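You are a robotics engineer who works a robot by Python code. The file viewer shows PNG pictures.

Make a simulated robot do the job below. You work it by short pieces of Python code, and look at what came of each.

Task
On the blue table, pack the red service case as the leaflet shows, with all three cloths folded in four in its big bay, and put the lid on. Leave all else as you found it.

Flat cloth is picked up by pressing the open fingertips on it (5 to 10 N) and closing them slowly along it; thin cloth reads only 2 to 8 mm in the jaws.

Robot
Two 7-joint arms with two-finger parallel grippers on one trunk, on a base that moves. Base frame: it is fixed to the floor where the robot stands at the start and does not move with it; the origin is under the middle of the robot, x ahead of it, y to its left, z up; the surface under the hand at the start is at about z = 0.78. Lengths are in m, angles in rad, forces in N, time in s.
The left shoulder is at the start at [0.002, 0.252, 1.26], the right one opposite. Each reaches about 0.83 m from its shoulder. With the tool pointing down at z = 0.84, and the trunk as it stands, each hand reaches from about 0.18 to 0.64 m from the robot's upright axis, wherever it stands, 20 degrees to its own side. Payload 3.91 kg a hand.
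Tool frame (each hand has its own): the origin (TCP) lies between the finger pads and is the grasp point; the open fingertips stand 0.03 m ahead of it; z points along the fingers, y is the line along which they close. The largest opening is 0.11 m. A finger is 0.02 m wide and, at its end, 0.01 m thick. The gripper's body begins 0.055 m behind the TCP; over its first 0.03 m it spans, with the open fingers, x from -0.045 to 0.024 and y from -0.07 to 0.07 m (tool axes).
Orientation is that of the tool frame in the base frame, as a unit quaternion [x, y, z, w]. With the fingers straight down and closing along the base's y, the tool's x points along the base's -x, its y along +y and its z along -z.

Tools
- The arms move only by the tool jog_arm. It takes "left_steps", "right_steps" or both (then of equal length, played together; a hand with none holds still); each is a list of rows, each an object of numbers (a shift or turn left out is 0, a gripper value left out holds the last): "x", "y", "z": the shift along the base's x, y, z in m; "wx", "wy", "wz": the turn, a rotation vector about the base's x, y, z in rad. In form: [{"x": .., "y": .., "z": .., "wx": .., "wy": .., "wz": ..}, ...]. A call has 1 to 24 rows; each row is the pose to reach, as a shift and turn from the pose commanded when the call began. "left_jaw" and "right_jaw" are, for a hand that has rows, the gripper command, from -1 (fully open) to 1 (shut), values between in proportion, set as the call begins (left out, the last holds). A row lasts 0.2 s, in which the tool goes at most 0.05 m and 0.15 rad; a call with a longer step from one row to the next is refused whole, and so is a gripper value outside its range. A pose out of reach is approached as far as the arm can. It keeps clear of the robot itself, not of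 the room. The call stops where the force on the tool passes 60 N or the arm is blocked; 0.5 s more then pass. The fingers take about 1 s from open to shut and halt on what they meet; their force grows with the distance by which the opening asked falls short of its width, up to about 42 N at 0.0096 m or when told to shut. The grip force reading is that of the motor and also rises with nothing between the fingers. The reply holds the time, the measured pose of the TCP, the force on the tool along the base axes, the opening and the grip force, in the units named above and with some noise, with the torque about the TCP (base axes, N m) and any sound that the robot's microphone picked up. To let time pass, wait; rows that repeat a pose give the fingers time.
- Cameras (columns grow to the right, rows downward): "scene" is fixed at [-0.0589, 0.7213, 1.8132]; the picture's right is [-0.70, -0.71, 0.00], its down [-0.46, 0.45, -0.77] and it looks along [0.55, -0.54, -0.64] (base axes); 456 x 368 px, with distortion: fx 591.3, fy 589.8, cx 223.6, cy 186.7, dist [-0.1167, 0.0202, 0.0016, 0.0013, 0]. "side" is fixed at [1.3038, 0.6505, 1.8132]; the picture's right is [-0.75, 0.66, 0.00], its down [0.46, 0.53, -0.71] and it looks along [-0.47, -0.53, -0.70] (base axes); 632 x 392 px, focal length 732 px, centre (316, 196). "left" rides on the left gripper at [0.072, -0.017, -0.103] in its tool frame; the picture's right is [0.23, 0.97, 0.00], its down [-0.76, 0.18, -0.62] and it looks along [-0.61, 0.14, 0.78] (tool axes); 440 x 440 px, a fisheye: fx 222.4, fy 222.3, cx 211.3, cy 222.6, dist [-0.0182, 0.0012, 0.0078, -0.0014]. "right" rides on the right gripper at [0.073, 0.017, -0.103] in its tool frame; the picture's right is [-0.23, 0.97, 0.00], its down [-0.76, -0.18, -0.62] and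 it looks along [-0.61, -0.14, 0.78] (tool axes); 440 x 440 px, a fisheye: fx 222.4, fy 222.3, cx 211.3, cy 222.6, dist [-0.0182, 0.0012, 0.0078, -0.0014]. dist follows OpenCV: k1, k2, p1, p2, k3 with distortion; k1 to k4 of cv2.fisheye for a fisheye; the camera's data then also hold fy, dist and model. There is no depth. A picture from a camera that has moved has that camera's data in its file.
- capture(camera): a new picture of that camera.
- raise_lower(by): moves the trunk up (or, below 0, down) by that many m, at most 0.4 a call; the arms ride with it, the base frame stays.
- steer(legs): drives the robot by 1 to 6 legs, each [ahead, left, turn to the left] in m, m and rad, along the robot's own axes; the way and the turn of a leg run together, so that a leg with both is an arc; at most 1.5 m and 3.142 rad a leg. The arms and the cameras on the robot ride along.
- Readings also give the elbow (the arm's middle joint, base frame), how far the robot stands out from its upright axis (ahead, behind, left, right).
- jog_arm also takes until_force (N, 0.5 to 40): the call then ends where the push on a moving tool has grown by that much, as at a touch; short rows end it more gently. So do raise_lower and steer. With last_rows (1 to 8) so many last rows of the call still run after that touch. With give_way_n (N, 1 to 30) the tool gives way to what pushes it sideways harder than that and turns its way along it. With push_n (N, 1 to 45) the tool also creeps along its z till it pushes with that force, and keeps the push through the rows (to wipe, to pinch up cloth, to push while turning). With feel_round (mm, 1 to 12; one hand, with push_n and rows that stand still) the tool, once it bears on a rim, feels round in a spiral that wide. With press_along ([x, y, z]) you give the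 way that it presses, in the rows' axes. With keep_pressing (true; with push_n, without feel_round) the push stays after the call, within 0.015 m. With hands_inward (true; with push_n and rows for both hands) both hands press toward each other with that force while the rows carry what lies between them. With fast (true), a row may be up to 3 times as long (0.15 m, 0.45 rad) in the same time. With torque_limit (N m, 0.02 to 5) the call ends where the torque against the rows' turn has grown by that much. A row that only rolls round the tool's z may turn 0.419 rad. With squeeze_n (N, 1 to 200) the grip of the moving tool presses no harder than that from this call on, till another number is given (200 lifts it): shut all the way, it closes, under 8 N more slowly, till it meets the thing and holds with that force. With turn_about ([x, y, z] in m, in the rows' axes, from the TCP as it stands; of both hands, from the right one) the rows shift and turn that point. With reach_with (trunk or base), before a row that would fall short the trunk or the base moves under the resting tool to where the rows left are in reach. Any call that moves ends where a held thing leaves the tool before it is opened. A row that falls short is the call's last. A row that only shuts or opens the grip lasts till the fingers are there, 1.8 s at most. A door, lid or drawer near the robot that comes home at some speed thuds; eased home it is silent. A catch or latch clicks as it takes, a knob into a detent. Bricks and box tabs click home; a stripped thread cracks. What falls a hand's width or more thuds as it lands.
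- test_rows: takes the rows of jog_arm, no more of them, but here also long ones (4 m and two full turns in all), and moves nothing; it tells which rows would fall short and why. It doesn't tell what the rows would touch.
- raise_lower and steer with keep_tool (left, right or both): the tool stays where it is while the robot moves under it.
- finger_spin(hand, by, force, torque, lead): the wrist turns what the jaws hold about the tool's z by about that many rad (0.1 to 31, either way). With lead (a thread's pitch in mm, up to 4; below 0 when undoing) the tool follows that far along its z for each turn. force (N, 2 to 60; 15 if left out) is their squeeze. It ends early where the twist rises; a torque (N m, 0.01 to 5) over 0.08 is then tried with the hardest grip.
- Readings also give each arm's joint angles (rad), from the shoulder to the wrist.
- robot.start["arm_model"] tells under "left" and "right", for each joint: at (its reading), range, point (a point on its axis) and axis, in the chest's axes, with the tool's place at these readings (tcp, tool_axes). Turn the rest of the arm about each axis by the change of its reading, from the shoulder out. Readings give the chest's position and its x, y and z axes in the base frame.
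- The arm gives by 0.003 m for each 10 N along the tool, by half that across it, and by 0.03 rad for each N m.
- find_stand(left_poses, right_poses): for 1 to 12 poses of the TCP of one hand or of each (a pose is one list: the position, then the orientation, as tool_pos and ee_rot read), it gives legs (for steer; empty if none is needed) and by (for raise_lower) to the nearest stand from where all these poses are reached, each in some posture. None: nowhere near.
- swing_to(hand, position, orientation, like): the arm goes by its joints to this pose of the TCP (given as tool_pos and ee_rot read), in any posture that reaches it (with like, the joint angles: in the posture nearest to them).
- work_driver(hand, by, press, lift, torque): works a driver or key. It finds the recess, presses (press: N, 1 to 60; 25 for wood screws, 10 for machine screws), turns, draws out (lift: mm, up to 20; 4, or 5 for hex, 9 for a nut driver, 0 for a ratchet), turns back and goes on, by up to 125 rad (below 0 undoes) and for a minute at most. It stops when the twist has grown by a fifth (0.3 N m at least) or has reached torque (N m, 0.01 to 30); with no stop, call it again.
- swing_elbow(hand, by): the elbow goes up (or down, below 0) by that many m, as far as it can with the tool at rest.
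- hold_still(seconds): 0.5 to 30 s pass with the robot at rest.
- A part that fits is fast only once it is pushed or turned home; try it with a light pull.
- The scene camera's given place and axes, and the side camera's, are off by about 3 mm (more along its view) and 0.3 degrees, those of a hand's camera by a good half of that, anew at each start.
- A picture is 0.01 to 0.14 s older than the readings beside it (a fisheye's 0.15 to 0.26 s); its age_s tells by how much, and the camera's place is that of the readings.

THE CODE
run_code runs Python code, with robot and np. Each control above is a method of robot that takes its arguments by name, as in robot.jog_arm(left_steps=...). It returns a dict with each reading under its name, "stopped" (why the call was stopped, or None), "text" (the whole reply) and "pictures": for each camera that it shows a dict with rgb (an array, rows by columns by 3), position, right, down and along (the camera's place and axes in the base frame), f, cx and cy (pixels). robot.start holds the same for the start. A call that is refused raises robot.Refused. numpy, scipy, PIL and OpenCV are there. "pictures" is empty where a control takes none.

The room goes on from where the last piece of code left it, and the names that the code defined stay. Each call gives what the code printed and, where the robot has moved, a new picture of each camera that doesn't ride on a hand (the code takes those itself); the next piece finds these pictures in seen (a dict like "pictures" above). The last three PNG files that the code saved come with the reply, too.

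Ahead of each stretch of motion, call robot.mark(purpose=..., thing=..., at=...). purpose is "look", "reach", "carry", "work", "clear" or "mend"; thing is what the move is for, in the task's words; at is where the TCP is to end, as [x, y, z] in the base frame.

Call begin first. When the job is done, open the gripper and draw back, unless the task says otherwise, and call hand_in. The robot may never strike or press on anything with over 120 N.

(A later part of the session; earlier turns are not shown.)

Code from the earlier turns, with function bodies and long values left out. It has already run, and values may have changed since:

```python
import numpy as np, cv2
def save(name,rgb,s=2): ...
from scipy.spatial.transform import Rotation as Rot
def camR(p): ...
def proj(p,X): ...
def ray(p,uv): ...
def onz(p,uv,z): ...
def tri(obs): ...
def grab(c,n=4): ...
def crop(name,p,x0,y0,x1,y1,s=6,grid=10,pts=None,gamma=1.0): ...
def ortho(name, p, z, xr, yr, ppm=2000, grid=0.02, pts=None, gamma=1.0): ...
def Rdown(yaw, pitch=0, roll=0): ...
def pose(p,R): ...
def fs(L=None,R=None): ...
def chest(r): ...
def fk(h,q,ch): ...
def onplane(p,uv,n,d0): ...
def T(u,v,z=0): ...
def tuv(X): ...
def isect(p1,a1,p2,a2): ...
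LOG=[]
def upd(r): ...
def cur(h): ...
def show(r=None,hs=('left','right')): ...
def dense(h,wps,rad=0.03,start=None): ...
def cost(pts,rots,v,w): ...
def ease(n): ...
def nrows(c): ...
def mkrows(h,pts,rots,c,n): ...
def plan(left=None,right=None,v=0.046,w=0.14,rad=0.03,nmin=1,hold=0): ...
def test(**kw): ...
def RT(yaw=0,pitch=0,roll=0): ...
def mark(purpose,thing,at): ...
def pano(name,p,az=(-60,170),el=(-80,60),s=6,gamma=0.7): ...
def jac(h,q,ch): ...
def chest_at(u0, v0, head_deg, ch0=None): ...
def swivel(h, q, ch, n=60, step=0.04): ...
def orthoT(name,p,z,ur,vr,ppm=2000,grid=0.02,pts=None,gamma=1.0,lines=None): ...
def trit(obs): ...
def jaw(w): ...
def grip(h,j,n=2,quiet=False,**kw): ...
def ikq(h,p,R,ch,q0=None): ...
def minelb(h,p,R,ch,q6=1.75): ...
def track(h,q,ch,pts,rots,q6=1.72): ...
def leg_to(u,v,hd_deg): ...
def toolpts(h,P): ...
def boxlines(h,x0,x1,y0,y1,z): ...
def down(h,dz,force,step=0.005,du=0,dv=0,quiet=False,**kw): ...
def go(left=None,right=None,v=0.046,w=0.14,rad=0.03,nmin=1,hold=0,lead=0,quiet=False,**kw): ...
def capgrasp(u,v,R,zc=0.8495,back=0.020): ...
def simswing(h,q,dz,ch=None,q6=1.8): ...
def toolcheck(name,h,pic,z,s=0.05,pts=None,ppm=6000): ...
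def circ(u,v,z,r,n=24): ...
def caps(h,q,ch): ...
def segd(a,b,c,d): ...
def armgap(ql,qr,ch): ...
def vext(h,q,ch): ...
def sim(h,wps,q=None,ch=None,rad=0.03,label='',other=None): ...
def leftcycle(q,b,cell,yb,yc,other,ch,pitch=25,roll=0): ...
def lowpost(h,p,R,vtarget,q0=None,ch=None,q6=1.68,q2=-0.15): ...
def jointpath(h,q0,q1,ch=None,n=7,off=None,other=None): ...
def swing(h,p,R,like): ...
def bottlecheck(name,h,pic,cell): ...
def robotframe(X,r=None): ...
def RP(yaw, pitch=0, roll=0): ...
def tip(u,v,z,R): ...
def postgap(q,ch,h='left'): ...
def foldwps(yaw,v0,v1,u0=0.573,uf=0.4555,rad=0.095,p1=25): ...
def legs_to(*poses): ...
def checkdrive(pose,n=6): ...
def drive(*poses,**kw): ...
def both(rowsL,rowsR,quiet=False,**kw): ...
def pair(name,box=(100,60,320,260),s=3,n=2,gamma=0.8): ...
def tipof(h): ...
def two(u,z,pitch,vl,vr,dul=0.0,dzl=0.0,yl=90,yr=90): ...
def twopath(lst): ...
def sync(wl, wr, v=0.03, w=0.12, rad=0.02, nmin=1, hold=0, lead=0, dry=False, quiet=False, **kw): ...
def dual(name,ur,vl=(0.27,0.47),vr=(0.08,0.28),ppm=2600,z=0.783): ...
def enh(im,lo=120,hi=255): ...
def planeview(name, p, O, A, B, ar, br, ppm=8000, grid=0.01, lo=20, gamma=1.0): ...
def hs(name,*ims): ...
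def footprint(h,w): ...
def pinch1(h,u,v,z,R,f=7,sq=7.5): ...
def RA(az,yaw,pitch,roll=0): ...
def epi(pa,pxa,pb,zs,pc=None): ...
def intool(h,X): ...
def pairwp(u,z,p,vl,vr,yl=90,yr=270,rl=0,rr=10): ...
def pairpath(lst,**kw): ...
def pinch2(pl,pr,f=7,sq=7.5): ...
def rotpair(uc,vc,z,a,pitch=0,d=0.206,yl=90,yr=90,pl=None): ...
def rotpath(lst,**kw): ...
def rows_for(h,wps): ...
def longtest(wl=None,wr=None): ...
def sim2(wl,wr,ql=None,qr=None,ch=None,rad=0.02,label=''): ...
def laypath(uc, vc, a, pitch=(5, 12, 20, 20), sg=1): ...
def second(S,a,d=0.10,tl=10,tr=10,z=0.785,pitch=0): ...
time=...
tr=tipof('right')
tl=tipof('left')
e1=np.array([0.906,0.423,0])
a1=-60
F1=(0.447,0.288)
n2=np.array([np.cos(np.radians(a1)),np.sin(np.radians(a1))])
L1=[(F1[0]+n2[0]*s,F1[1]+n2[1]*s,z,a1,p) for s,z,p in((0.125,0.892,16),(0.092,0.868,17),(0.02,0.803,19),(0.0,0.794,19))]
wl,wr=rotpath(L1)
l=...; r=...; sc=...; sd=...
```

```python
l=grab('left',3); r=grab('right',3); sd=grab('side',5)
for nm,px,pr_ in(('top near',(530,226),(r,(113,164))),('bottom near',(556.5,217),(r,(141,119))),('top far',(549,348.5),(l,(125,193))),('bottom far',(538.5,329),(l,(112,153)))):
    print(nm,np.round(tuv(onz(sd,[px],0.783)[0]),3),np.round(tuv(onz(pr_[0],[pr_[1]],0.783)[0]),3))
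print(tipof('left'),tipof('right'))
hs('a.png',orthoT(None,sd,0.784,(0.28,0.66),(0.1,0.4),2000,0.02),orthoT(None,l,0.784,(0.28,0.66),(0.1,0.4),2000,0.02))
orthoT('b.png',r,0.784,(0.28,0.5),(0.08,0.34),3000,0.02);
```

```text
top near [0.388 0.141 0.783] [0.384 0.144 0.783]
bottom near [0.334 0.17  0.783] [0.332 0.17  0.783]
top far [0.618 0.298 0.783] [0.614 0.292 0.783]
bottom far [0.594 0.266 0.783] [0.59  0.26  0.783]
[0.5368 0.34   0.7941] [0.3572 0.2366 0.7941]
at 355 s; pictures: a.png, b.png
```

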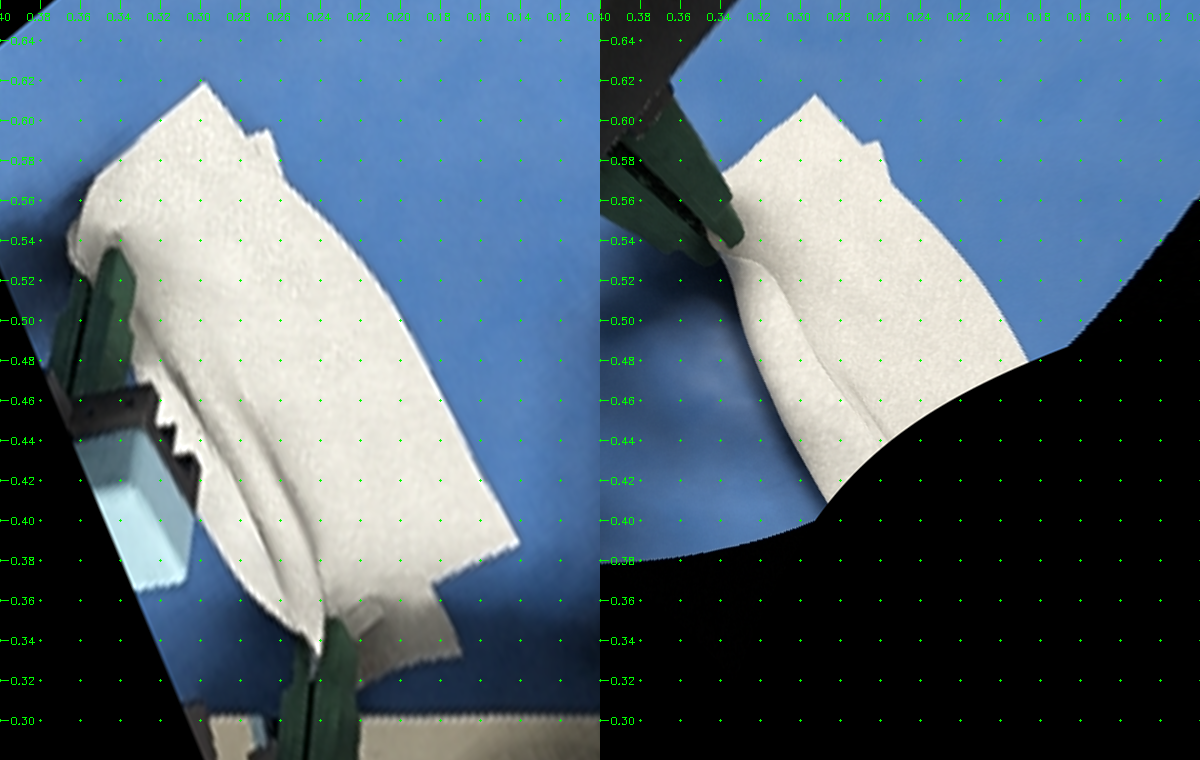

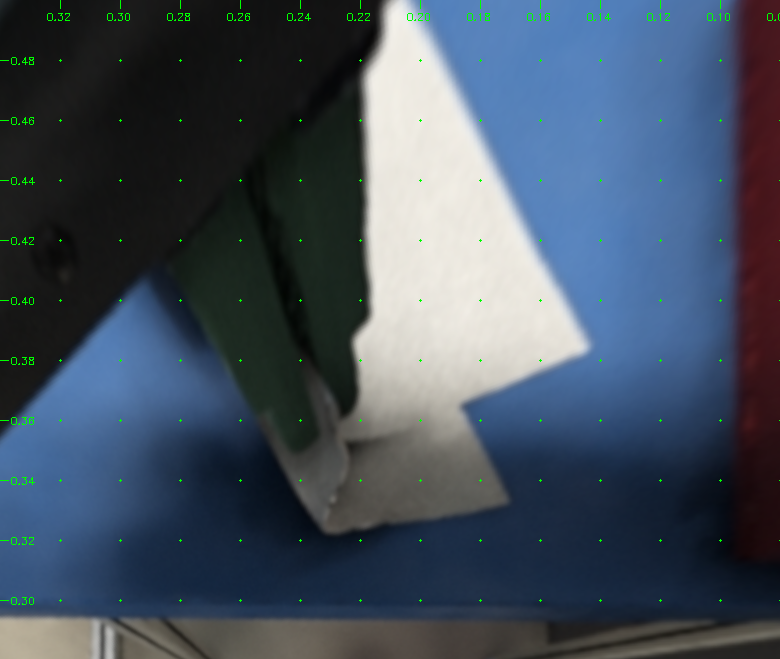

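```python
def lg(i):
    r=LOG[i]; out='%d t%.0f b%s '%(i,r['clock'],np.round(tuv(np.r_[r['robot x, y, heading'][:2],0])[:2],2))
    for h in('left','right'):
        R=Rot.from_quat(r[h+'_ee_rot']); t=tuv(np.array(r[h+'_tool_pos'])+R.apply([0,0,0.03]))
        out+='\n    %s tip%s z%s x%s w%.3f q%s e%s'%(h[0],np.round(t,3),np.round(tuv(R.apply([0,0,1])),2),np.round(tuv(R.apply([1,0,0])),2),r[h+'_gripper_width'],np.round(r[h+'_joint angles'],1),np.round(tuv(r[h+'_elbow']),2))
    return out
print(len(LOG))
for i in range(len(LOG)-32,len(LOG)-6): print(lg(i))
```

```text
139
107 t254 b[0.08 0.1 ] 
    l tip[0.33  0.44  0.861] z[ 0.5  -0.01 -0.86] x[-0.01 -1.    0.01] w0.059 q[-0.2  0.1  0.2  2.4  0.3 -1.5  1.3] e[-0.05  0.35  0.94]
    r tip[ 0.455 -0.059  0.805] z[-0. -0. -1.] x[-1.  0.  0.] w0.002 q[ 0.8  0.8 -1.2  1.9  0.9 -1.5  1.2] e[ 0.33 -0.34  1.07]
108 t256 b[0.08 0.1 ] 
    l tip[0.33  0.44  0.861] z[ 0.5  -0.01 -0.86] x[-0.01 -1.    0.01] w0.059 q[-0.2  0.1  0.2  2.4  0.3 -1.5  1.3] e[-0.05  0.35  0.94]
    r tip[ 0.43 -0.02  0.93] z[ 0.31 -0.   -0.95] x[-0.95 -0.09 -0.31] w0.002 q[ 0.9  0.8 -1.2  2.4  0.7 -1.8  1.5] e[ 0.35 -0.32  1.09]
109 t260 b[0.08 0.1 ] 
    l tip[0.33  0.44  0.861] z[ 0.5  -0.01 -0.86] x[-0.01 -1.    0.01] w0.059 q[-0.2  0.1  0.2  2.4  0.3 -1.5  1.3] e[-0.05  0.35  0.93]
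    r tip[0.6   0.171 1.16 ] z[ 0.81  0.1  -0.58] x[-0.58  0.06 -0.81] w0.002 q[ 1.6  0.3 -1.4  1.9  0.6 -1.7  1.6] e[ 0.46 -0.15  1.24]
110 t268 b[0.08 0.1 ] 
    l tip[0.48  0.28  0.949] z[ 0.43 -0.75 -0.5 ] x[ 0.25 -0.43  0.86] w0.042 q[ 0.3 -0.1  0.1  1.9  0.9 -1.7  2.1] e[0.12 0.34 0.94]
    r tip[0.561 0.119 1.149] z[ 0.    0.26 -0.97] x[ 0.94 -0.33 -0.09] w0.002 q[ 1.8  0.5 -1.4  1.6  1.7 -1.5 -1.5] e[ 0.45 -0.22  1.29]
111 t270 b[0.08 0.1 ] 
    l tip[0.53  0.255 1.076] z[ 0.29 -0.91 -0.31] x[ 0.09 -0.29  0.95] w0.059 q[ 0.6 -0.   0.1  1.7  1.2 -1.7  2.2] e[0.21 0.38 0.99]
    r tip[0.56  0.119 1.15 ] z[ 0.    0.26 -0.97] x[ 0.94 -0.33 -0.09] w0.002 q[ 1.8  0.5 -1.4  1.6  1.7 -1.5 -1.5] e[ 0.45 -0.22  1.29]
112 t272 b[0.08 0.1 ] 
    l tip[0.54  0.141 1.073] z[ 0.25 -0.93 -0.28] x[ 0.07 -0.27  0.96] w0.065 q[ 0.6 -0.2 -0.1  1.7  1.1 -1.6  2.2] e[0.21 0.33 0.99]
    r tip[0.56  0.119 1.151] z[ 0.    0.26 -0.97] x[ 0.94 -0.33 -0.09] w0.002 q[ 1.8  0.5 -1.4  1.6  1.7 -1.5 -1.5] e[ 0.45 -0.22  1.29]
113 t273 b[0.08 0.1 ] 
    l tip[0.544 0.127 1.07 ] z[ 0.25 -0.93 -0.27] x[ 0.07 -0.27  0.96] w0.065 q[ 0.6 -0.2 -0.1  1.6  1.1 -1.5  2.2] e[0.21 0.32 0.99]
    r tip[0.56 0.12 1.15] z[ 0.    0.26 -0.97] x[ 0.94 -0.33 -0.09] w0.002 q[ 1.8  0.5 -1.4  1.6  1.7 -1.5 -1.5] e[ 0.45 -0.22  1.29]
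114 t276 b[0.08 0.1 ] 
    l tip[0.544 0.127 1.07 ] z[ 0.25 -0.93 -0.27] x[ 0.07 -0.26  0.96] w0.003 q[ 0.6 -0.2 -0.1  1.6  1.1 -1.5  2.2] e[0.22 0.32 0.99]
    r tip[0.56  0.119 1.15 ] z[ 0.    0.26 -0.97] x[ 0.94 -0.33 -0.09] w0.002 q[ 1.8  0.5 -1.4  1.6  1.7 -1.5 -1.5] e[ 0.45 -0.22  1.29]
115 t280 b[0.08 0.1 ] 
    l tip[0.61 0.27 1.16] z[ 0.51 -0.83 -0.24] x[ 0.12 -0.2   0.97] w0.003 q[ 0.8 -0.   0.1  1.6  1.1 -1.5  2.3] e[0.26 0.38 1.03]
    r tip[0.52 0.11 1.04] z[ 0.56  0.26 -0.79] x[0.71 0.33 0.62] w0.051 q[ 1.7  0.6 -1.7  2.2  0.8 -1.4 -1.6] e[ 0.45 -0.25  1.25]
116 t284 b[0.08 0.1 ] 
    l tip[0.635 0.19  1.141] z[ 0.36 -0.35 -0.87] x[ 0.41 -0.77  0.48] w0.003 q[ 1.2 -0.1 -0.4  1.3  0.6 -1.8  2.6] e[0.33 0.36 1.14]
    r tip[0.47 0.02 0.99] z[ 0.55  0.15 -0.82] x[0.79 0.21 0.57] w0.051 q[ 1.6  0.8 -1.8  2.5  0.6 -1.5 -1.4] e[ 0.42 -0.31  1.23]
117 t289 b[0.08 0.1 ] 
    l tip[0.625 0.14  1.155] z[ 0.36 -0.35 -0.87] x[ 0.57 -0.65  0.5 ] w0.003 q[ 1.2 -0.2 -0.4  1.3  0.6 -1.9  2.9] e[0.34 0.32 1.14]
    r tip[0.545 0.155 0.965] z[ 0.88  0.   -0.47] x[ 0.47 -0.    0.88] w0.051 q[ 1.4  0.2 -1.9  1.9  0.2 -1.8 -1.1] e[ 0.45 -0.13  1.16]
118 t292 b[0.08 0.1 ] 
    l tip[0.625 0.14  1.155] z[ 0.36 -0.35 -0.87] x[ 0.57 -0.65  0.5 ] w0.003 q[ 1.2 -0.2 -0.4  1.3  0.6 -1.9  2.9] e[0.34 0.32 1.14]
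    r tip[0.632 0.145 0.924] z[ 0.9  -0.13 -0.41] x[ 0.41 -0.05  0.91] w0.051 q[ 1.4  0.2 -1.9  1.5  0.2 -1.6 -1.1] e[ 0.44 -0.11  1.14]
119 t295 b[0.08 0.1 ] 
    l tip[0.625 0.14  1.155] z[ 0.36 -0.35 -0.87] x[ 0.57 -0.65  0.5 ] w0.003 q[ 1.2 -0.2 -0.4  1.3  0.6 -1.9  2.9] e[0.34 0.32 1.14]
    r tip[0.632 0.144 0.924] z[ 0.9  -0.12 -0.41] x[ 0.41 -0.05  0.91] w0.002 q[ 1.4  0.2 -1.9  1.5  0.2 -1.6 -1.1] e[ 0.44 -0.11  1.14]
120 t300 b[0.08 0.1 ] 
    l tip[0.62 0.28 1.17] z[ 0.6  -0.35 -0.72] x[ 0.42 -0.63  0.65] w0.003 q[ 1.1  0.  -0.3  1.7  0.6 -1.8  2.7] e[0.3  0.41 1.09]
    r tip[0.62  0.085 1.171] z[ 0.77  0.   -0.64] x[0.17 0.96 0.21] w0.002 q[ 2.2  0.5 -2.   2.   1.  -1.4 -2.6] e[ 0.43 -0.21  1.39]
121 t304 b[0.08 0.1 ] 
    l tip[0.53 0.28 0.99] z[ 0.66 -0.59 -0.47] x[ 0.32 -0.34  0.88] w0.055 q[ 0.3  0.  -0.1  2.   0.8 -1.3  2.4] e[0.12 0.38 0.94]
    r tip[0.61  0.125 1.196] z[ 0.71 -0.   -0.71] x[0.1  0.99 0.09] w0.002 q[ 2.2  0.4 -1.9  1.8  1.2 -1.4 -2.8] e[ 0.43 -0.18  1.41]
122 t312 b[0.08 0.1 ] 
    l tip[0.549 0.146 0.998] z[ 0.36 -0.9  -0.24] x[ 0.09 -0.23  0.97] w0.036 q[ 0.5 -0.1 -0.2  1.6  1.2 -1.3  2.1] e[0.17 0.34 0.96]
    r tip[0.61  0.125 1.195] z[ 0.71 -0.   -0.71] x[0.1  0.99 0.09] w0.002 q[ 2.2  0.4 -1.9  1.8  1.2 -1.4 -2.8] e[ 0.43 -0.18  1.41]
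123 t314 b[0.08 0.1 ] 
    l tip[0.55  0.137 0.996] z[ 0.36 -0.9  -0.24] x[ 0.09 -0.23  0.97] w0.036 q[ 0.5 -0.1 -0.2  1.6  1.2 -1.3  2.1] e[0.17 0.34 0.96]
    r tip[0.61  0.125 1.195] z[ 0.71 -0.   -0.71] x[0.1  0.99 0.09] w0.002 q[ 2.2  0.4 -1.9  1.9  1.2 -1.4 -2.8] e[ 0.43 -0.18  1.41]
124 t317 b[0.08 0.1 ] 
    l tip[0.55  0.137 0.996] z[ 0.36 -0.9  -0.24] x[ 0.09 -0.23  0.97] w0.002 q[ 0.5 -0.1 -0.2  1.6  1.2 -1.3  2.1] e[0.17 0.34 0.96]
    r tip[0.61  0.125 1.195] z[ 0.71 -0.   -0.71] x[0.1  0.99 0.09] w0.002 q[ 2.2  0.4 -1.9  1.9  1.2 -1.4 -2.8] e[ 0.43 -0.18  1.41]
125 t320 b[0.08 0.1 ] 
    l tip[0.645 0.384 1.076] z[ 0.58 -0.   -0.81] x[-0. -1.  0.] w0.002 q[ 1.   0.3 -0.5  1.6  0.5 -1.6  1.9] e[0.28 0.48 1.08]
    r tip[0.645 0.15  1.075] z[ 0.59  0.15 -0.79] x[-0.01  0.98  0.18] w0.002 q[ 2.   0.4 -2.   1.7  1.1 -1.1 -2.9] e[ 0.45 -0.17  1.34]
126 t323 b[0.08 0.1 ] 
    l tip[0.644 0.385 1.075] z[ 0.59 -0.   -0.81] x[ 0. -1.  0.] w0.002 q[ 0.9  0.  -0.2  1.6  0.2 -1.7  1.6] e[0.28 0.4  1.05]
    r tip[0.645 0.15  1.074] z[ 0.59  0.14 -0.79] x[-0.    0.98  0.17] w0.002 q[ 2.   0.4 -2.   1.7  1.1 -1.1 -2.9] e[ 0.45 -0.17  1.34]
127 t327 b[0.08 0.1 ] 
    l tip[0.378 0.384 0.795] z[ 0.53  0.   -0.85] x[-0. -1. -0.] w0.002 q[-0.1  0.2 -0.2  2.1  0.1 -1.3  1.6] e[-0.04  0.4   0.94]
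    r tip[0.378 0.151 0.795] z[ 0.53  0.14 -0.83] x[-0.    0.99  0.17] w0.002 q[ 1.3  0.1 -2.2  2.   0.4 -1.4 -2.2] e[ 0.43 -0.09  1.13]
128 t330 b[0.08 0.1 ] 
    l tip[0.485 0.378 0.825] z[ 0.   -0.09 -1.  ] x[-0.   -1.    0.09] w0.062 q[ 0.6  0.1 -0.2  1.5  0.3 -1.9  1.6] e[0.18 0.4  0.97]
    r tip[0.471 0.155 0.826] z[ 0.02  0.11 -0.99] x[0.01 0.99 0.11] w0.062 q[ 1.7  0.2 -2.3  1.6  1.5 -0.8 -3. ] e[ 0.46 -0.11  1.24]
129 t332 b[0.08 0.1 ] 
    l tip[0.485 0.378 0.825] z[ 0.   -0.09 -1.  ] x[-0.   -1.    0.09] w0.062 q[ 0.6  0.1 -0.2  1.5  0.3 -1.9  1.6] e[0.18 0.4  0.97]
    r tip[0.408 0.198 0.783] z[-0.02  0.01 -1.  ] x[ 0.61  0.79 -0.  ] w0.058 q[ 1.5 -0.  -2.2  1.5  1.5 -0.9 -2.3] e[ 0.44 -0.05  1.19]
130 t332 b[0.08 0.1 ] 
    l tip[0.484 0.378 0.824] z[ 0.   -0.09 -1.  ] x[-0.   -1.    0.09] w0.062 q[ 0.6  0.1 -0.2  1.5  0.3 -1.9  1.6] e[0.18 0.4  0.97]
    r tip[0.408 0.198 0.782] z[-0.01  0.01 -1.  ] x[ 0.61  0.8  -0.  ] w0.058 q[ 1.5 -0.  -2.2  1.5  1.5 -0.9 -2.3] e[ 0.44 -0.05  1.19]
131 t334 b[0.08 0.1 ] 
    l tip[0.485 0.378 0.825] z[ 0.   -0.09 -1.  ] x[-0.   -1.    0.09] w0.062 q[ 0.6  0.1 -0.2  1.5  0.3 -1.9  1.6] e[0.18 0.4  0.97]
    r tip[0.425 0.185 0.782] z[-0.01  0.01 -1.  ] x[0.61 0.79 0.  ] w0.100 q[ 1.5  0.  -2.2  1.5  1.5 -0.9 -2.3] e[ 0.44 -0.06  1.19]
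132 t338 b[0.08 0.1 ] 
    l tip[0.481 0.373 0.815] z[-0. -0. -1.] x[-0. -1.  0.] w0.085 q[ 0.5  0.1 -0.3  1.5  0.2 -1.9  1.7] e[0.18 0.39 0.97]
    r tip[0.478 0.16  0.813] z[ 0.  0. -1.] x[ 0.01 -1.   -0.  ] w0.085 q[ 1.5  0.1 -2.1  1.5  1.5 -1.   0. ] e[ 0.45 -0.1   1.2 ]
at 355 s; pictures: none, as the robot has not moved
```

```python
RRh=RA(65,180,30)   # right: fingers lean toward the left hand, camera on the upper/left side
print(np.round(tuv(RRh.apply([0,0,1])),2),np.round(tuv(RRh.apply([1,0,0])),2))
RLs=RA(-62,180,68)
pl_,Rl_=cur('left'); pr_,Rr_=cur('right')
print((RRh*Rr_.inv()).as_rotvec(),(RLs*Rl_.inv()).as_rotvec())
def slerpR(A,B,t): return Rot.from_rotvec((B*A.inv()).as_rotvec()*t)*A
wl=[(tip(0.53,0.355,0.86,Rl_),Rl_),(tip(0.50,0.36,0.96,slerpR(Rl_,RLs,0.5)),slerpR(Rl_,RLs,0.5)),(tip(0.49,0.31,1.02,RLs),RLs)]
wr=[(tip(0.36,0.235,0.80,Rr_),Rr_),(tip(0.44,0.18,0.96,slerpR(Rr_,RRh,0.45)),slerpR(Rr_,RRh,0.45)),(tip(0.57,0.13,1.11,RRh),RRh)]
sim2(wl,wr); longtest(wl,wr)
```

```text
[ 0.21  0.45 -0.87] [0.37 0.78 0.5 ]
[ 0.7412  0.339  -2.5129] [-1.2115  0.4549  1.1373]
 gap 0.001 (1, 1, 0.0)
    left elb v[0.411,0.486] end [0.136 0.411 0.952] err 0.0000 mg j6 0.24 q [ 0.41  0.1   0.1   1.88  1.23 -1.63  2.2 ] post 0.016
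    right elb v[-0.233,0.027] end [ 0.4   -0.133  1.068] err 0.0132 mg j7 -0.02 q [ 0.98  0.17 -0.43  1.81  0.81 -1.94  3.02] 
TEST: every row is in reach
at 355 s; pictures: scene, side
```

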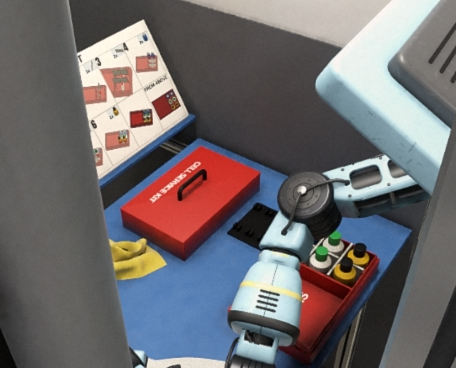

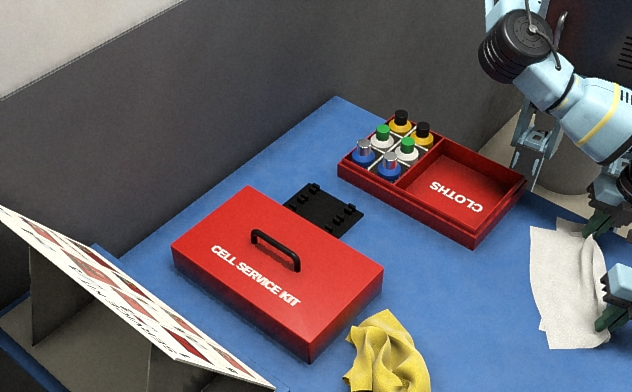

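```python
RRh=RA(108,180,25); RLs=RA(-68,180,70)
print(np.round(tuv(RRh.apply([0,0,1])),2),np.round(tuv(RRh.apply([1,0,0])),2))
wl=[(tip(0.53,0.355,0.85,Rl_),Rl_),(tip(0.51,0.36,0.95,slerpR(Rl_,RLs,0.5)),slerpR(Rl_,RLs,0.5)),(tip(0.49,0.30,1.03,RLs),RLs)]
wr=[(tip(0.36,0.235,0.80,Rr_),Rr_),(tip(0.44,0.18,0.96,slerpR(Rr_,RRh,0.45)),slerpR(Rr_,RRh,0.45)),(tip(0.555,0.115,1.10,RRh),RRh)]
sim2(wl,wr); longtest(wl,wr)
```

```text
[-0.13  0.4  -0.91] [-0.28  0.86  0.42]
 gap 0.001 (1, 1, 0.0)
    left elb v[0.422,0.487] end [0.149 0.422 0.96 ] err 0.0000 mg j6 0.24 q [ 0.46  0.13  0.06  1.81  1.33 -1.65  2.17] post 0.021
    right elb v[-0.244,0.027] end [ 0.446 -0.244  1.246] err 0.0000 mg j2 0.13 q [ 1.61  0.6  -1.35  1.6   1.79 -1.41  2.46] 
TEST: every row is in reach
at 355 s; pictures: scene, side
```

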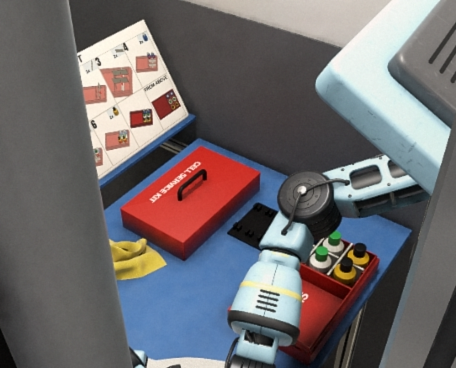

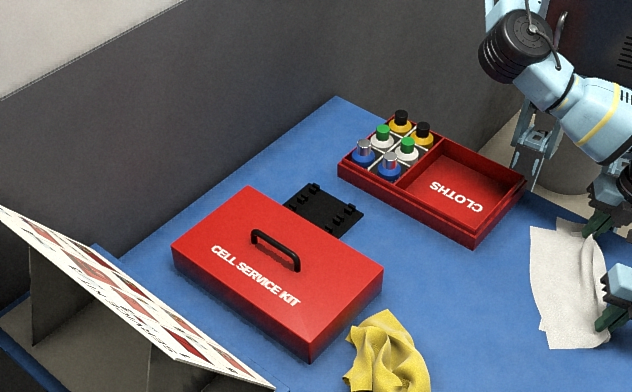

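```python
wl=[(tip(0.53,0.35,0.85,Rl_),Rl_),(tip(0.52,0.325,0.95,slerpR(Rl_,RLs,0.45)),slerpR(Rl_,RLs,0.45)),(tip(0.50,0.255,1.03,RLs),RLs)]
wr=[(tip(0.36,0.235,0.80,Rr_),Rr_),(tip(0.44,0.16,0.96,slerpR(Rr_,RRh,0.45)),slerpR(Rr_,RRh,0.45)),(tip(0.56,0.095,1.10,RRh),RRh)]
sim2(wl,wr); sim('left',wl)
mark('mend','white cloth: half fold lies skewed, lift it to take two corners',wr[-1][0])
grip('left',jaw(0.04),2,quiet=True)
if sync(wl,wr,v=0.035,w=0.13) is not None:
    time.sleep(2.5)
    l=grab('left',3); r=grab('right',3); sd=grab('side',4); sc=grab('scene',4)
    hs('a.png',crop(None,l,0,0,440,440,1.6,40),crop(None,r,0,0,440,440,1.6,40))
    crop('b.png',sd,430,60,632,330,4,20)
```

```text
gap 0.001 (1, 1, 0.0)
    left elb v[0.385,0.467] end [0.159 0.385 0.957] err 0.0000 mg j6 0.24 q [ 0.46  0.02  0.02  1.82  1.21 -1.64  2.18] post 0.036
    right elb v[-0.260,0.027] end [ 0.441 -0.26   1.248] err 0.0000 mg j2 0.13 q [ 1.62  0.65 -1.36  1.61  1.81 -1.41  2.42] 
 left elb v[0.384,0.466] u[0.16,0.21] zmin 0.96 end [0.159 0.384 0.957] err 0.0000 mg j6 0.24 gap 0.001 vext[0.229,0.530] q [ 0.46  0.02  0.03  1.82  1.21 -1.65  2.18]
20 rows every row is in reach
t 360.2 stopped: None | base [0.0579, 0.1132, 0.367] chest [0.0402, 0.1055, 1.2625] trunk [-0.515, 0.0]
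  left uvz [0.4891 0.2818 1.0404] zdir [ 0.349 -0.875 -0.337] yaw 111.7 F [ 0.2 -0.3 -0.3] w 0.0397 gf 0.1 elb [0.156 0.398 0.958] q [ 0.46  0.07 -0.01  1.82  1.25 -1.6   2.19]
  right uvz [0.5638 0.0841 1.1276] zdir [-0.132  0.402 -0.906] yaw -71.7 F [-0.2 -0.2 -0.1] w 0.0025 gf 17.4 elb [ 0.442 -0.258  1.247] q [ 1.62  0.64 -1.35  1.61  1.81 -1.42  2.42]
  >> left joints allow a turn about the tool's z of: [5.236, -0.873]
  >> right joints allow a turn about the tool's z of: [0.524, -5.411]
  >> stops so far: 2
at 363 s; pictures: scene, side, a.png, b.png
```

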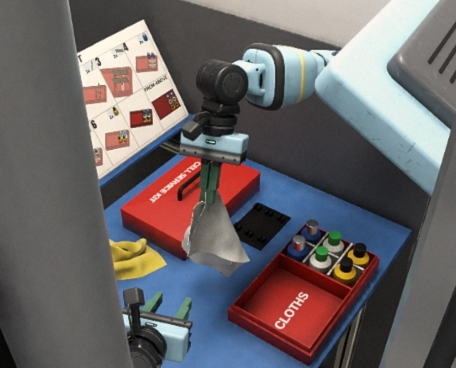

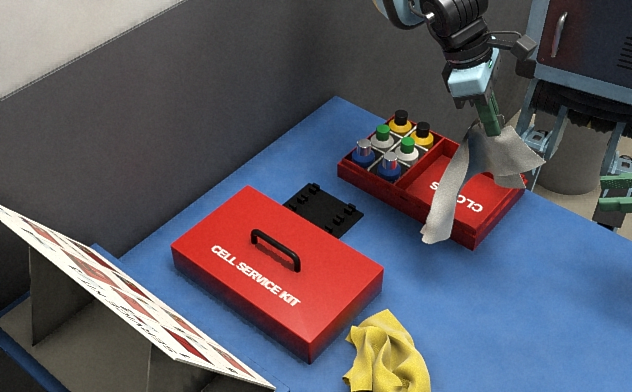

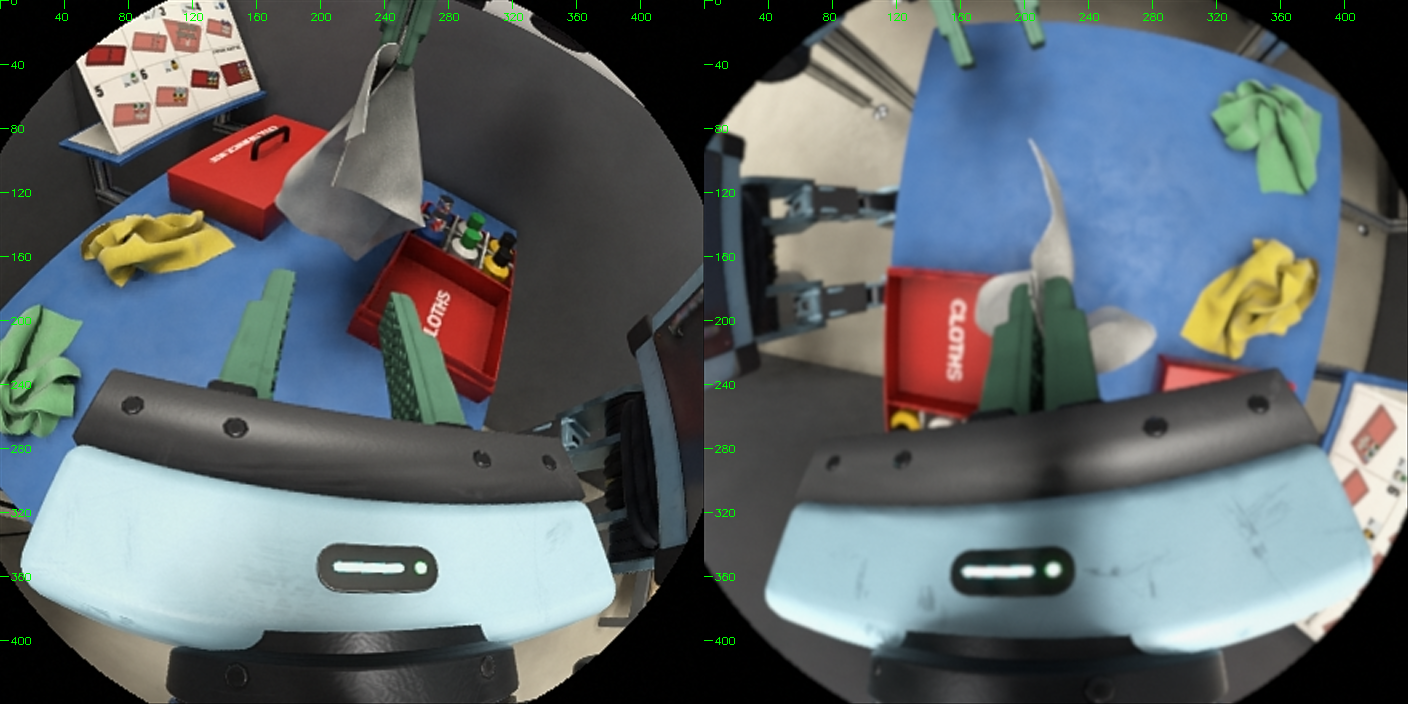

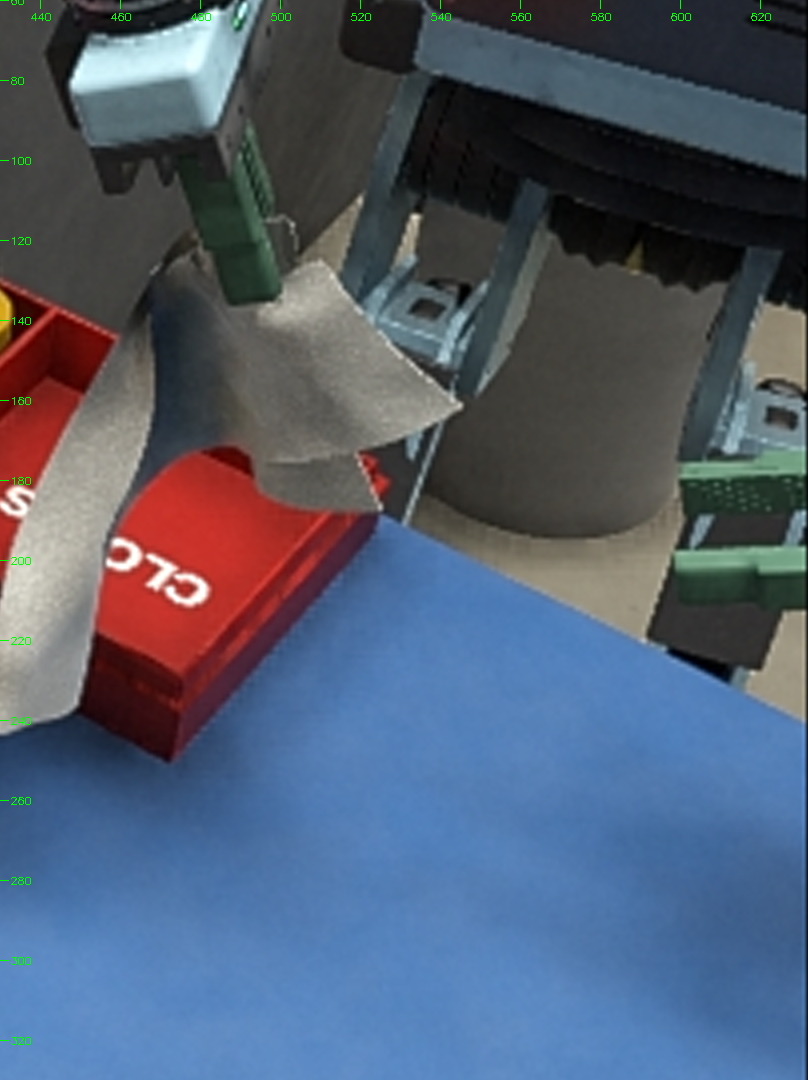

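```python
l=grab('left',4); r=grab('right',4); sd=grab('side',6); sc=grab('scene',6)
hs('a.png',crop(None,l,160,15,280,170,5,10,gamma=0.8),crop(None,r,160,70,290,240,4.5,10))
hs('b.png',crop(None,sd,410,105,560,255,5,10),crop(None,sc,170,180,260,285,6,10))
print('Bn',trit([(sd,(545,161.5)),(r,(204,87))]),trit([(sd,(545,161.5)),(r,(204,87)),(l,(227,84))]))
print('Tn',trit([(sd,(525,187)),(l,(207,115))]))
print(tipof('right'))
```

```text
Bn (array([0.5404, 0.1776, 1.075 ]), [array([-1.5,  0.3]), array([-1.4, -2.2])]) (array([0.5361, 0.1773, 1.0705]), [array([-1.,  1.]), array([-5.7, -0.4]), array([-3.6, -1.8])])
Tn (array([0.549 , 0.1631, 1.0213]), [array([-0.1, -0.7]), array([-0.8,  0.6])])
[0.5598 0.0962 1.1004]
at 363 s; pictures: a.png, b.png
```

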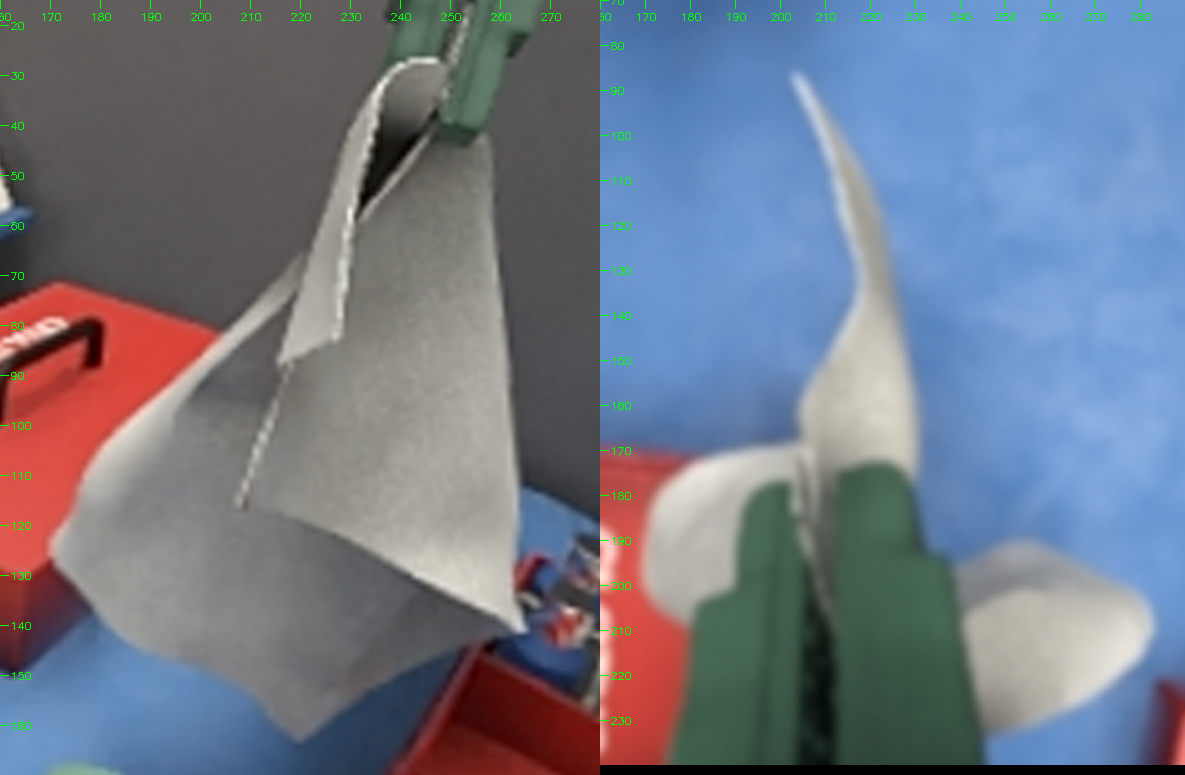

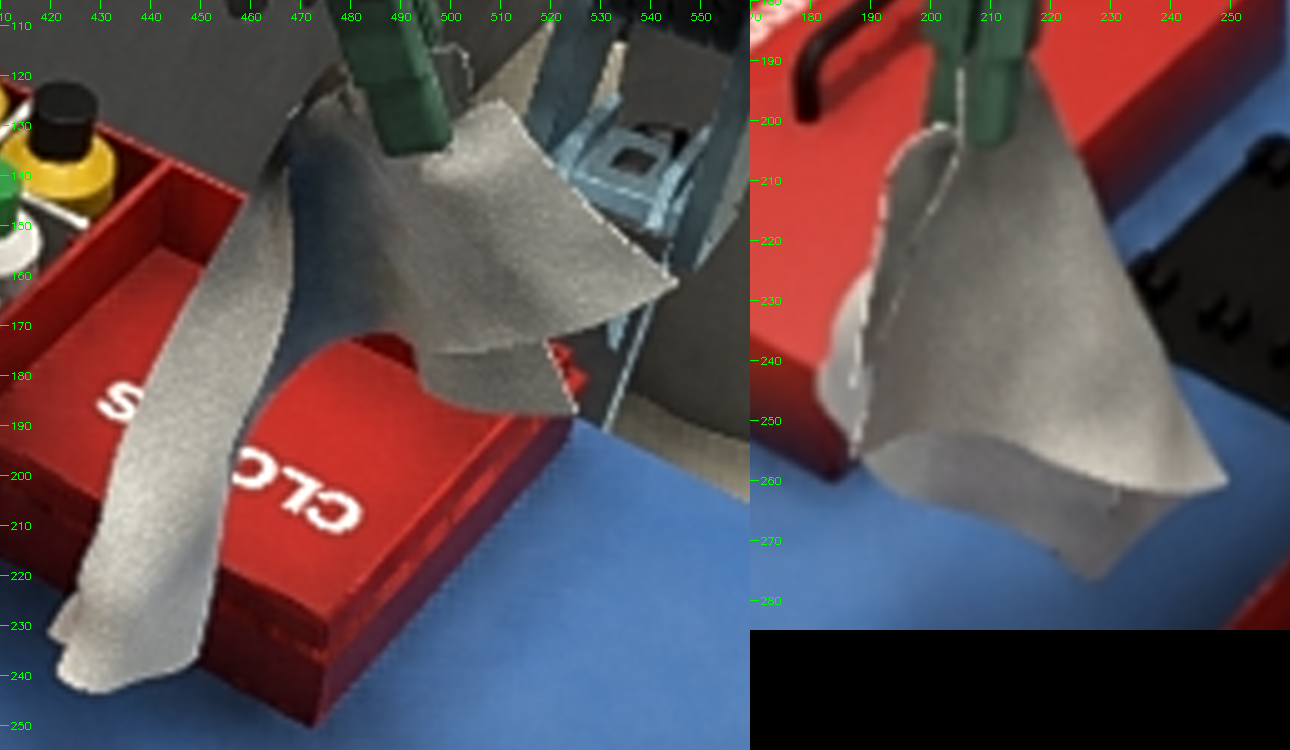

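```python
C,_=trit([(sd,(545,161.5)),(l,(227.5,83))]); print('corner',C,_)
A_,e=trit([(sd,(511,125)),(l,(239,28))]); print('upper',A_,e)
B_,e=trit([(sd,(497,175)),(l,(216,87))]); print('lower',B_,e)
nrm=lambda x:x/np.linalg.norm(x)
eu=nrm(A_-C); el=nrm(B_-C); print(eu,el,np.degrees(np.arccos(eu@el)),'normal',nrm(np.cross(eu,el)))
for px in [(204,87),(212,105),(218,130),(205,160),(226,130),(231,170)]:
    print(px,[np.round(tuv(onz(r,[px],z)[0]),3) for z in (1.05,1.075,1.10)])
```

```text
corner [0.5327 0.1772 1.0708] [array([ 0. , -0.3]), array([-0.4,  0.3])]
upper [0.5531 0.1197 1.1189] [array([-0.5,  2.7]), array([ 3.3, -2.1])]
lower [0.5641 0.1195 1.0347] [array([-0.1, -2. ]), array([-2.1,  1.5])]
[ 0.2623 -0.7399  0.6194] [ 0.4193 -0.7696 -0.4816] 67.59598135007506 normal [0.9011 0.4176 0.1172]
(204, 87) [array([0.537, 0.185, 1.05 ]), array([0.542, 0.176, 1.075]), array([0.546, 0.166, 1.1  ])]
(212, 105) [array([0.547, 0.167, 1.05 ]), array([0.55 , 0.16 , 1.075]), array([0.553, 0.153, 1.1  ])]
(218, 130) [array([0.555, 0.143, 1.05 ]), array([0.557, 0.139, 1.075]), array([0.559, 0.135, 1.1  ])]
(205, 160) [array([0.546, 0.114, 1.05 ]), array([0.55 , 0.114, 1.075]), array([0.553, 0.113, 1.1  ])]
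(226, 130) [array([0.562, 0.144, 1.05 ]), array([0.564, 0.14 , 1.075]), array([0.565, 0.136, 1.1  ])]
(231, 170) [array([0.571, 0.108, 1.05 ]), array([0.571, 0.108, 1.075]), array([0.571, 0.108, 1.1  ])]
at 363 s; pictures: none, as the robot has not moved
```

```python
RG=RA(-63,180,68); zg=tuv(RG.apply([0,0,1])); tg=np.array([0.5475,0.150,1.0655])
wl=[(tip(*(tg-0.06*zg),RG),RG),(tip(*tg,RG),RG)]
sim('left',wl)
mark('reach','white cloth corner',wl[-1][0])
if test(left=wl,v=0.025):
    go(left=wl,v=0.025)
    time.sleep(0.5)
    l=grab('left',3); r=grab('right',3); sd=grab('side',4)
    hs('a.png',crop(None,l,140,40,320,260,3.5,20,gamma=0.8),crop(None,r,130,20,310,240,3.5,20))
    crop('b.png',sd,470,100,600,220,6,10)
```

```text
left elb v[0.342,0.399] u[0.16,0.20] zmin 0.96 end [0.199 0.342 0.976] err 0.0000 mg j2 0.29 gap 0.009 vext[0.123,0.508] q [ 0.57 -0.11 -0.22  1.8   0.95 -1.46  2.4 ]
7 rows: every row is in reach
t 364.9 stopped: None | base [0.0579, 0.1132, 0.367] chest [0.0403, 0.1052, 1.2625] trunk [-0.515, 0.0]
  left uvz [0.5351 0.1738 1.0769] zdir [ 0.427 -0.824 -0.373] yaw 117.4 F [-0.1 -0.1 -0.1] w 0.0397 gf 0.1 elb [0.199 0.342 0.975] q [ 0.56 -0.11 -0.22  1.8   0.95 -1.45  2.4 ]
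  >> left joints allow a turn about the tool's z of: [5.76, -0.349]
  >> stops so far: 2
at 365 s; pictures: scene, side, a.png, b.png
```

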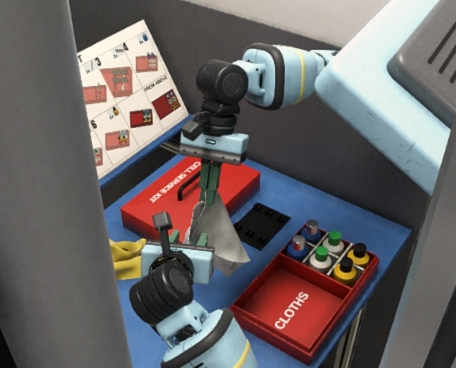

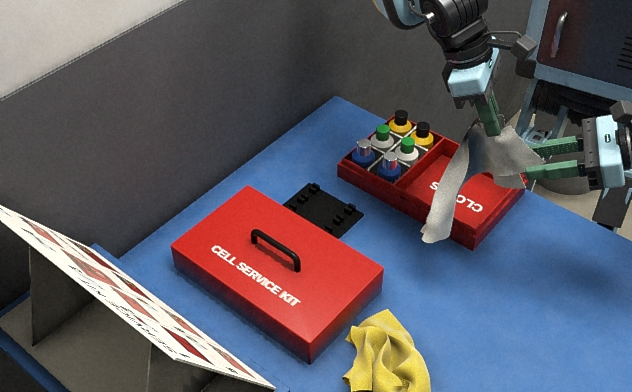

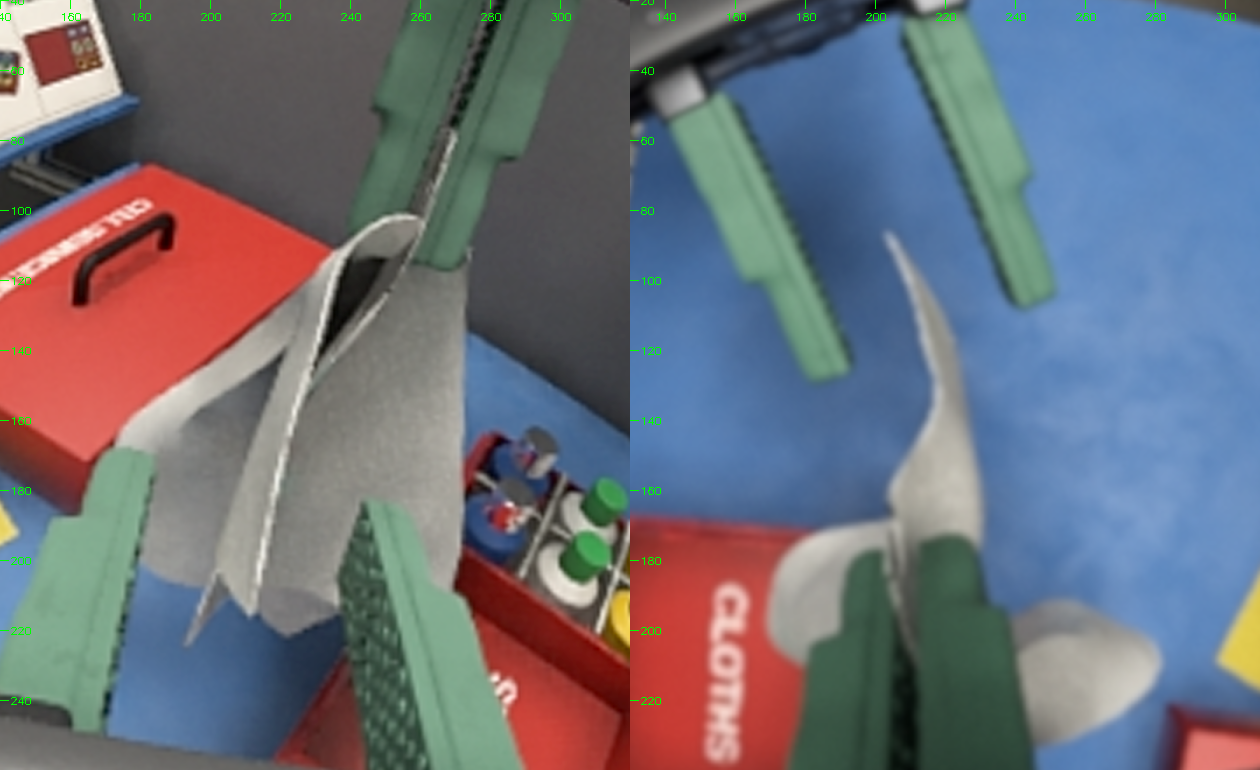

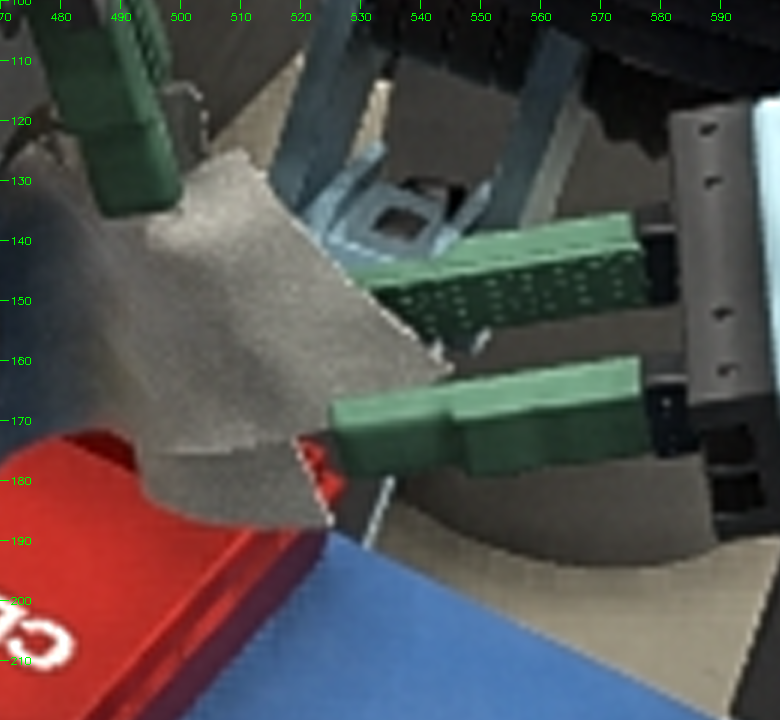

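```python
mark('work','white cloth corner: grip',cur('left')[0])
grip('left',1.0,2,squeeze_n=15)
pl_,Rl_=cur('left'); pr_,Rr_=cur('right')
RLh=RA(0,58,28); RLh=RP(58,28); RRs=RA(52,0,68)
print(np.round(tuv(RLh.apply([0,0,1])),2),np.round(tuv(RLh.apply([1,0,0])),2),'|',np.round(tuv(RRs.apply([0,0,1])),2),np.round(tuv(RRs.apply([1,0,0])),2))
print((RRs*Rr_.inv()).as_rotvec(),(RLh*Rl_.inv()).as_rotvec())
wl=[(tip(0.55,0.17,1.07,Rl_),Rl_),(tip(0.58,0.225,1.12,slerpR(Rl_,RLh,0.5)),slerpR(Rl_,RLh,0.5)),(tip(0.61,0.25,1.16,RLh),RLh)]
wr=[(tip(0.565,0.07,1.135,Rr_),Rr_),(tip(0.54,0.02,1.06,slerpR(Rr_,RRs,0.5)),slerpR(Rr_,RRs,0.5)),(tip(0.50,0.08,0.965,RRs),RRs)]
sim2(wl,wr); sim('left',wl); sim('right',wr); longtest(wl,wr)
```

```text
t 368.2 stopped: None | base [0.0579, 0.1132, 0.367] chest [0.0402, 0.1053, 1.2625] trunk [-0.515, 0.0]
  left uvz [0.5347 0.1737 1.0767] zdir [ 0.427 -0.824 -0.373] yaw 117.4 F [0.2 0.1 0.1] w 0.0019 gf 17.2 elb [0.197 0.342 0.975] q [ 0.56 -0.11 -0.22  1.8   0.95 -1.45  2.4 ]
  >> left joints allow a turn about the tool's z of: [5.76, -0.349]
  >> stops so far: 2
[ 0.47 -0.   -0.88] [-0.47 -0.85 -0.25] | [ 0.57  0.73 -0.37] [-0.23 -0.3  -0.93]
[-0.0242 -1.8991  1.5921] [ 1.4854 -0.2052 -0.5875]
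 gap 0.010 (5, 5, 0.0)
    left elb v[0.342,0.464] end [0.334 0.464 1.214] err 0.0000 mg j6 0.24 q [ 1.5   0.22 -1.01  1.54  0.93 -1.77  1.86] post 0.061
    right elb v[-0.373,-0.259] end [ 0.345 -0.372  1.147] err 0.0000 mg j4 0.15 q [ 1.11  1.01 -1.7   2.25 -0.36 -0.62  1.5 ] 
 left elb v[0.342,0.464] u[0.20,0.33] zmin 0.97 end [0.334 0.464 1.214] err 0.0000 mg j6 0.24 gap 0.010 vext[0.123,0.529] q [ 1.5   0.22 -1.01  1.54  0.93 -1.77  1.86]
 right elb v[-0.373,-0.259] u[0.35,0.44] zmin 1.15 end [ 0.345 -0.372  1.147] err 0.0000 mg j4 0.15 gap 0.010 vext[-0.438,0.132] q [ 1.11  1.01 -1.71  2.25 -0.37 -0.62  1.5 ]
TEST: every row is in reach
at 368 s; pictures: scene, side
```

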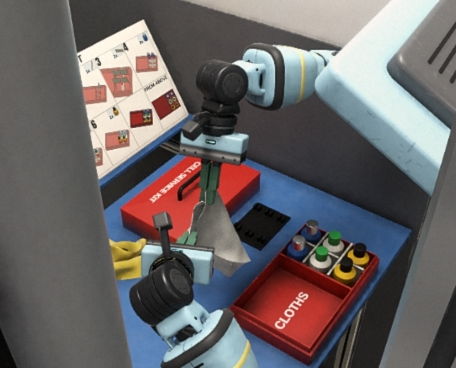

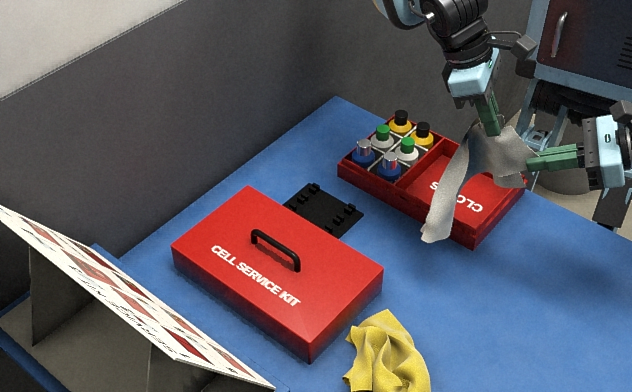

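```python
RLh=RP(62,32,-12); RRs=RA(48,0,66)
wl=[(tip(0.555,0.18,1.07,Rl_),Rl_),(tip(0.595,0.25,1.12,slerpR(Rl_,RLh,0.5)),slerpR(Rl_,RLh,0.5)),(tip(0.635,0.28,1.165,RLh),RLh)]
wr=[(tip(0.568,0.075,1.13,Rr_),Rr_),(tip(0.56,0.09,1.06,slerpR(Rr_,RRs,0.5)),slerpR(Rr_,RRs,0.5)),(tip(0.53,0.145,0.965,RRs),RRs)]
ql,qr=sim2(wl,wr); sim('left',wl); sim('right',wr); longtest(wl,wr)
```

```text
gap 0.010 (5, 5, 0.0)
    left elb v[0.342,0.452] end [0.322 0.452 1.15 ] err 0.0000 mg j6 0.25 q [ 1.28  0.17 -0.63  1.53  0.75 -1.76  1.74] post 0.064
    right elb v[-0.295,-0.259] end [ 0.408 -0.295  1.158] err 0.0000 mg j4 0.31 q [ 1.33  0.75 -1.86  2.12 -0.23 -0.82  1.59] 
 left elb v[0.342,0.452] u[0.20,0.32] zmin 0.97 end [0.322 0.452 1.15 ] err 0.0000 mg j6 0.25 gap 0.010 vext[0.123,0.517] q [ 1.28  0.17 -0.63  1.53  0.75 -1.76  1.74]
 right elb v[-0.295,-0.259] u[0.41,0.44] zmin 1.16 end [ 0.409 -0.295  1.158] err 0.0000 mg j4 0.31 gap -0.006 vext[-0.360,0.173] q [ 1.33  0.75 -1.87  2.12 -0.23 -0.82  1.59]
TEST: every row is in reach
at 368 s; pictures: scene, side
```

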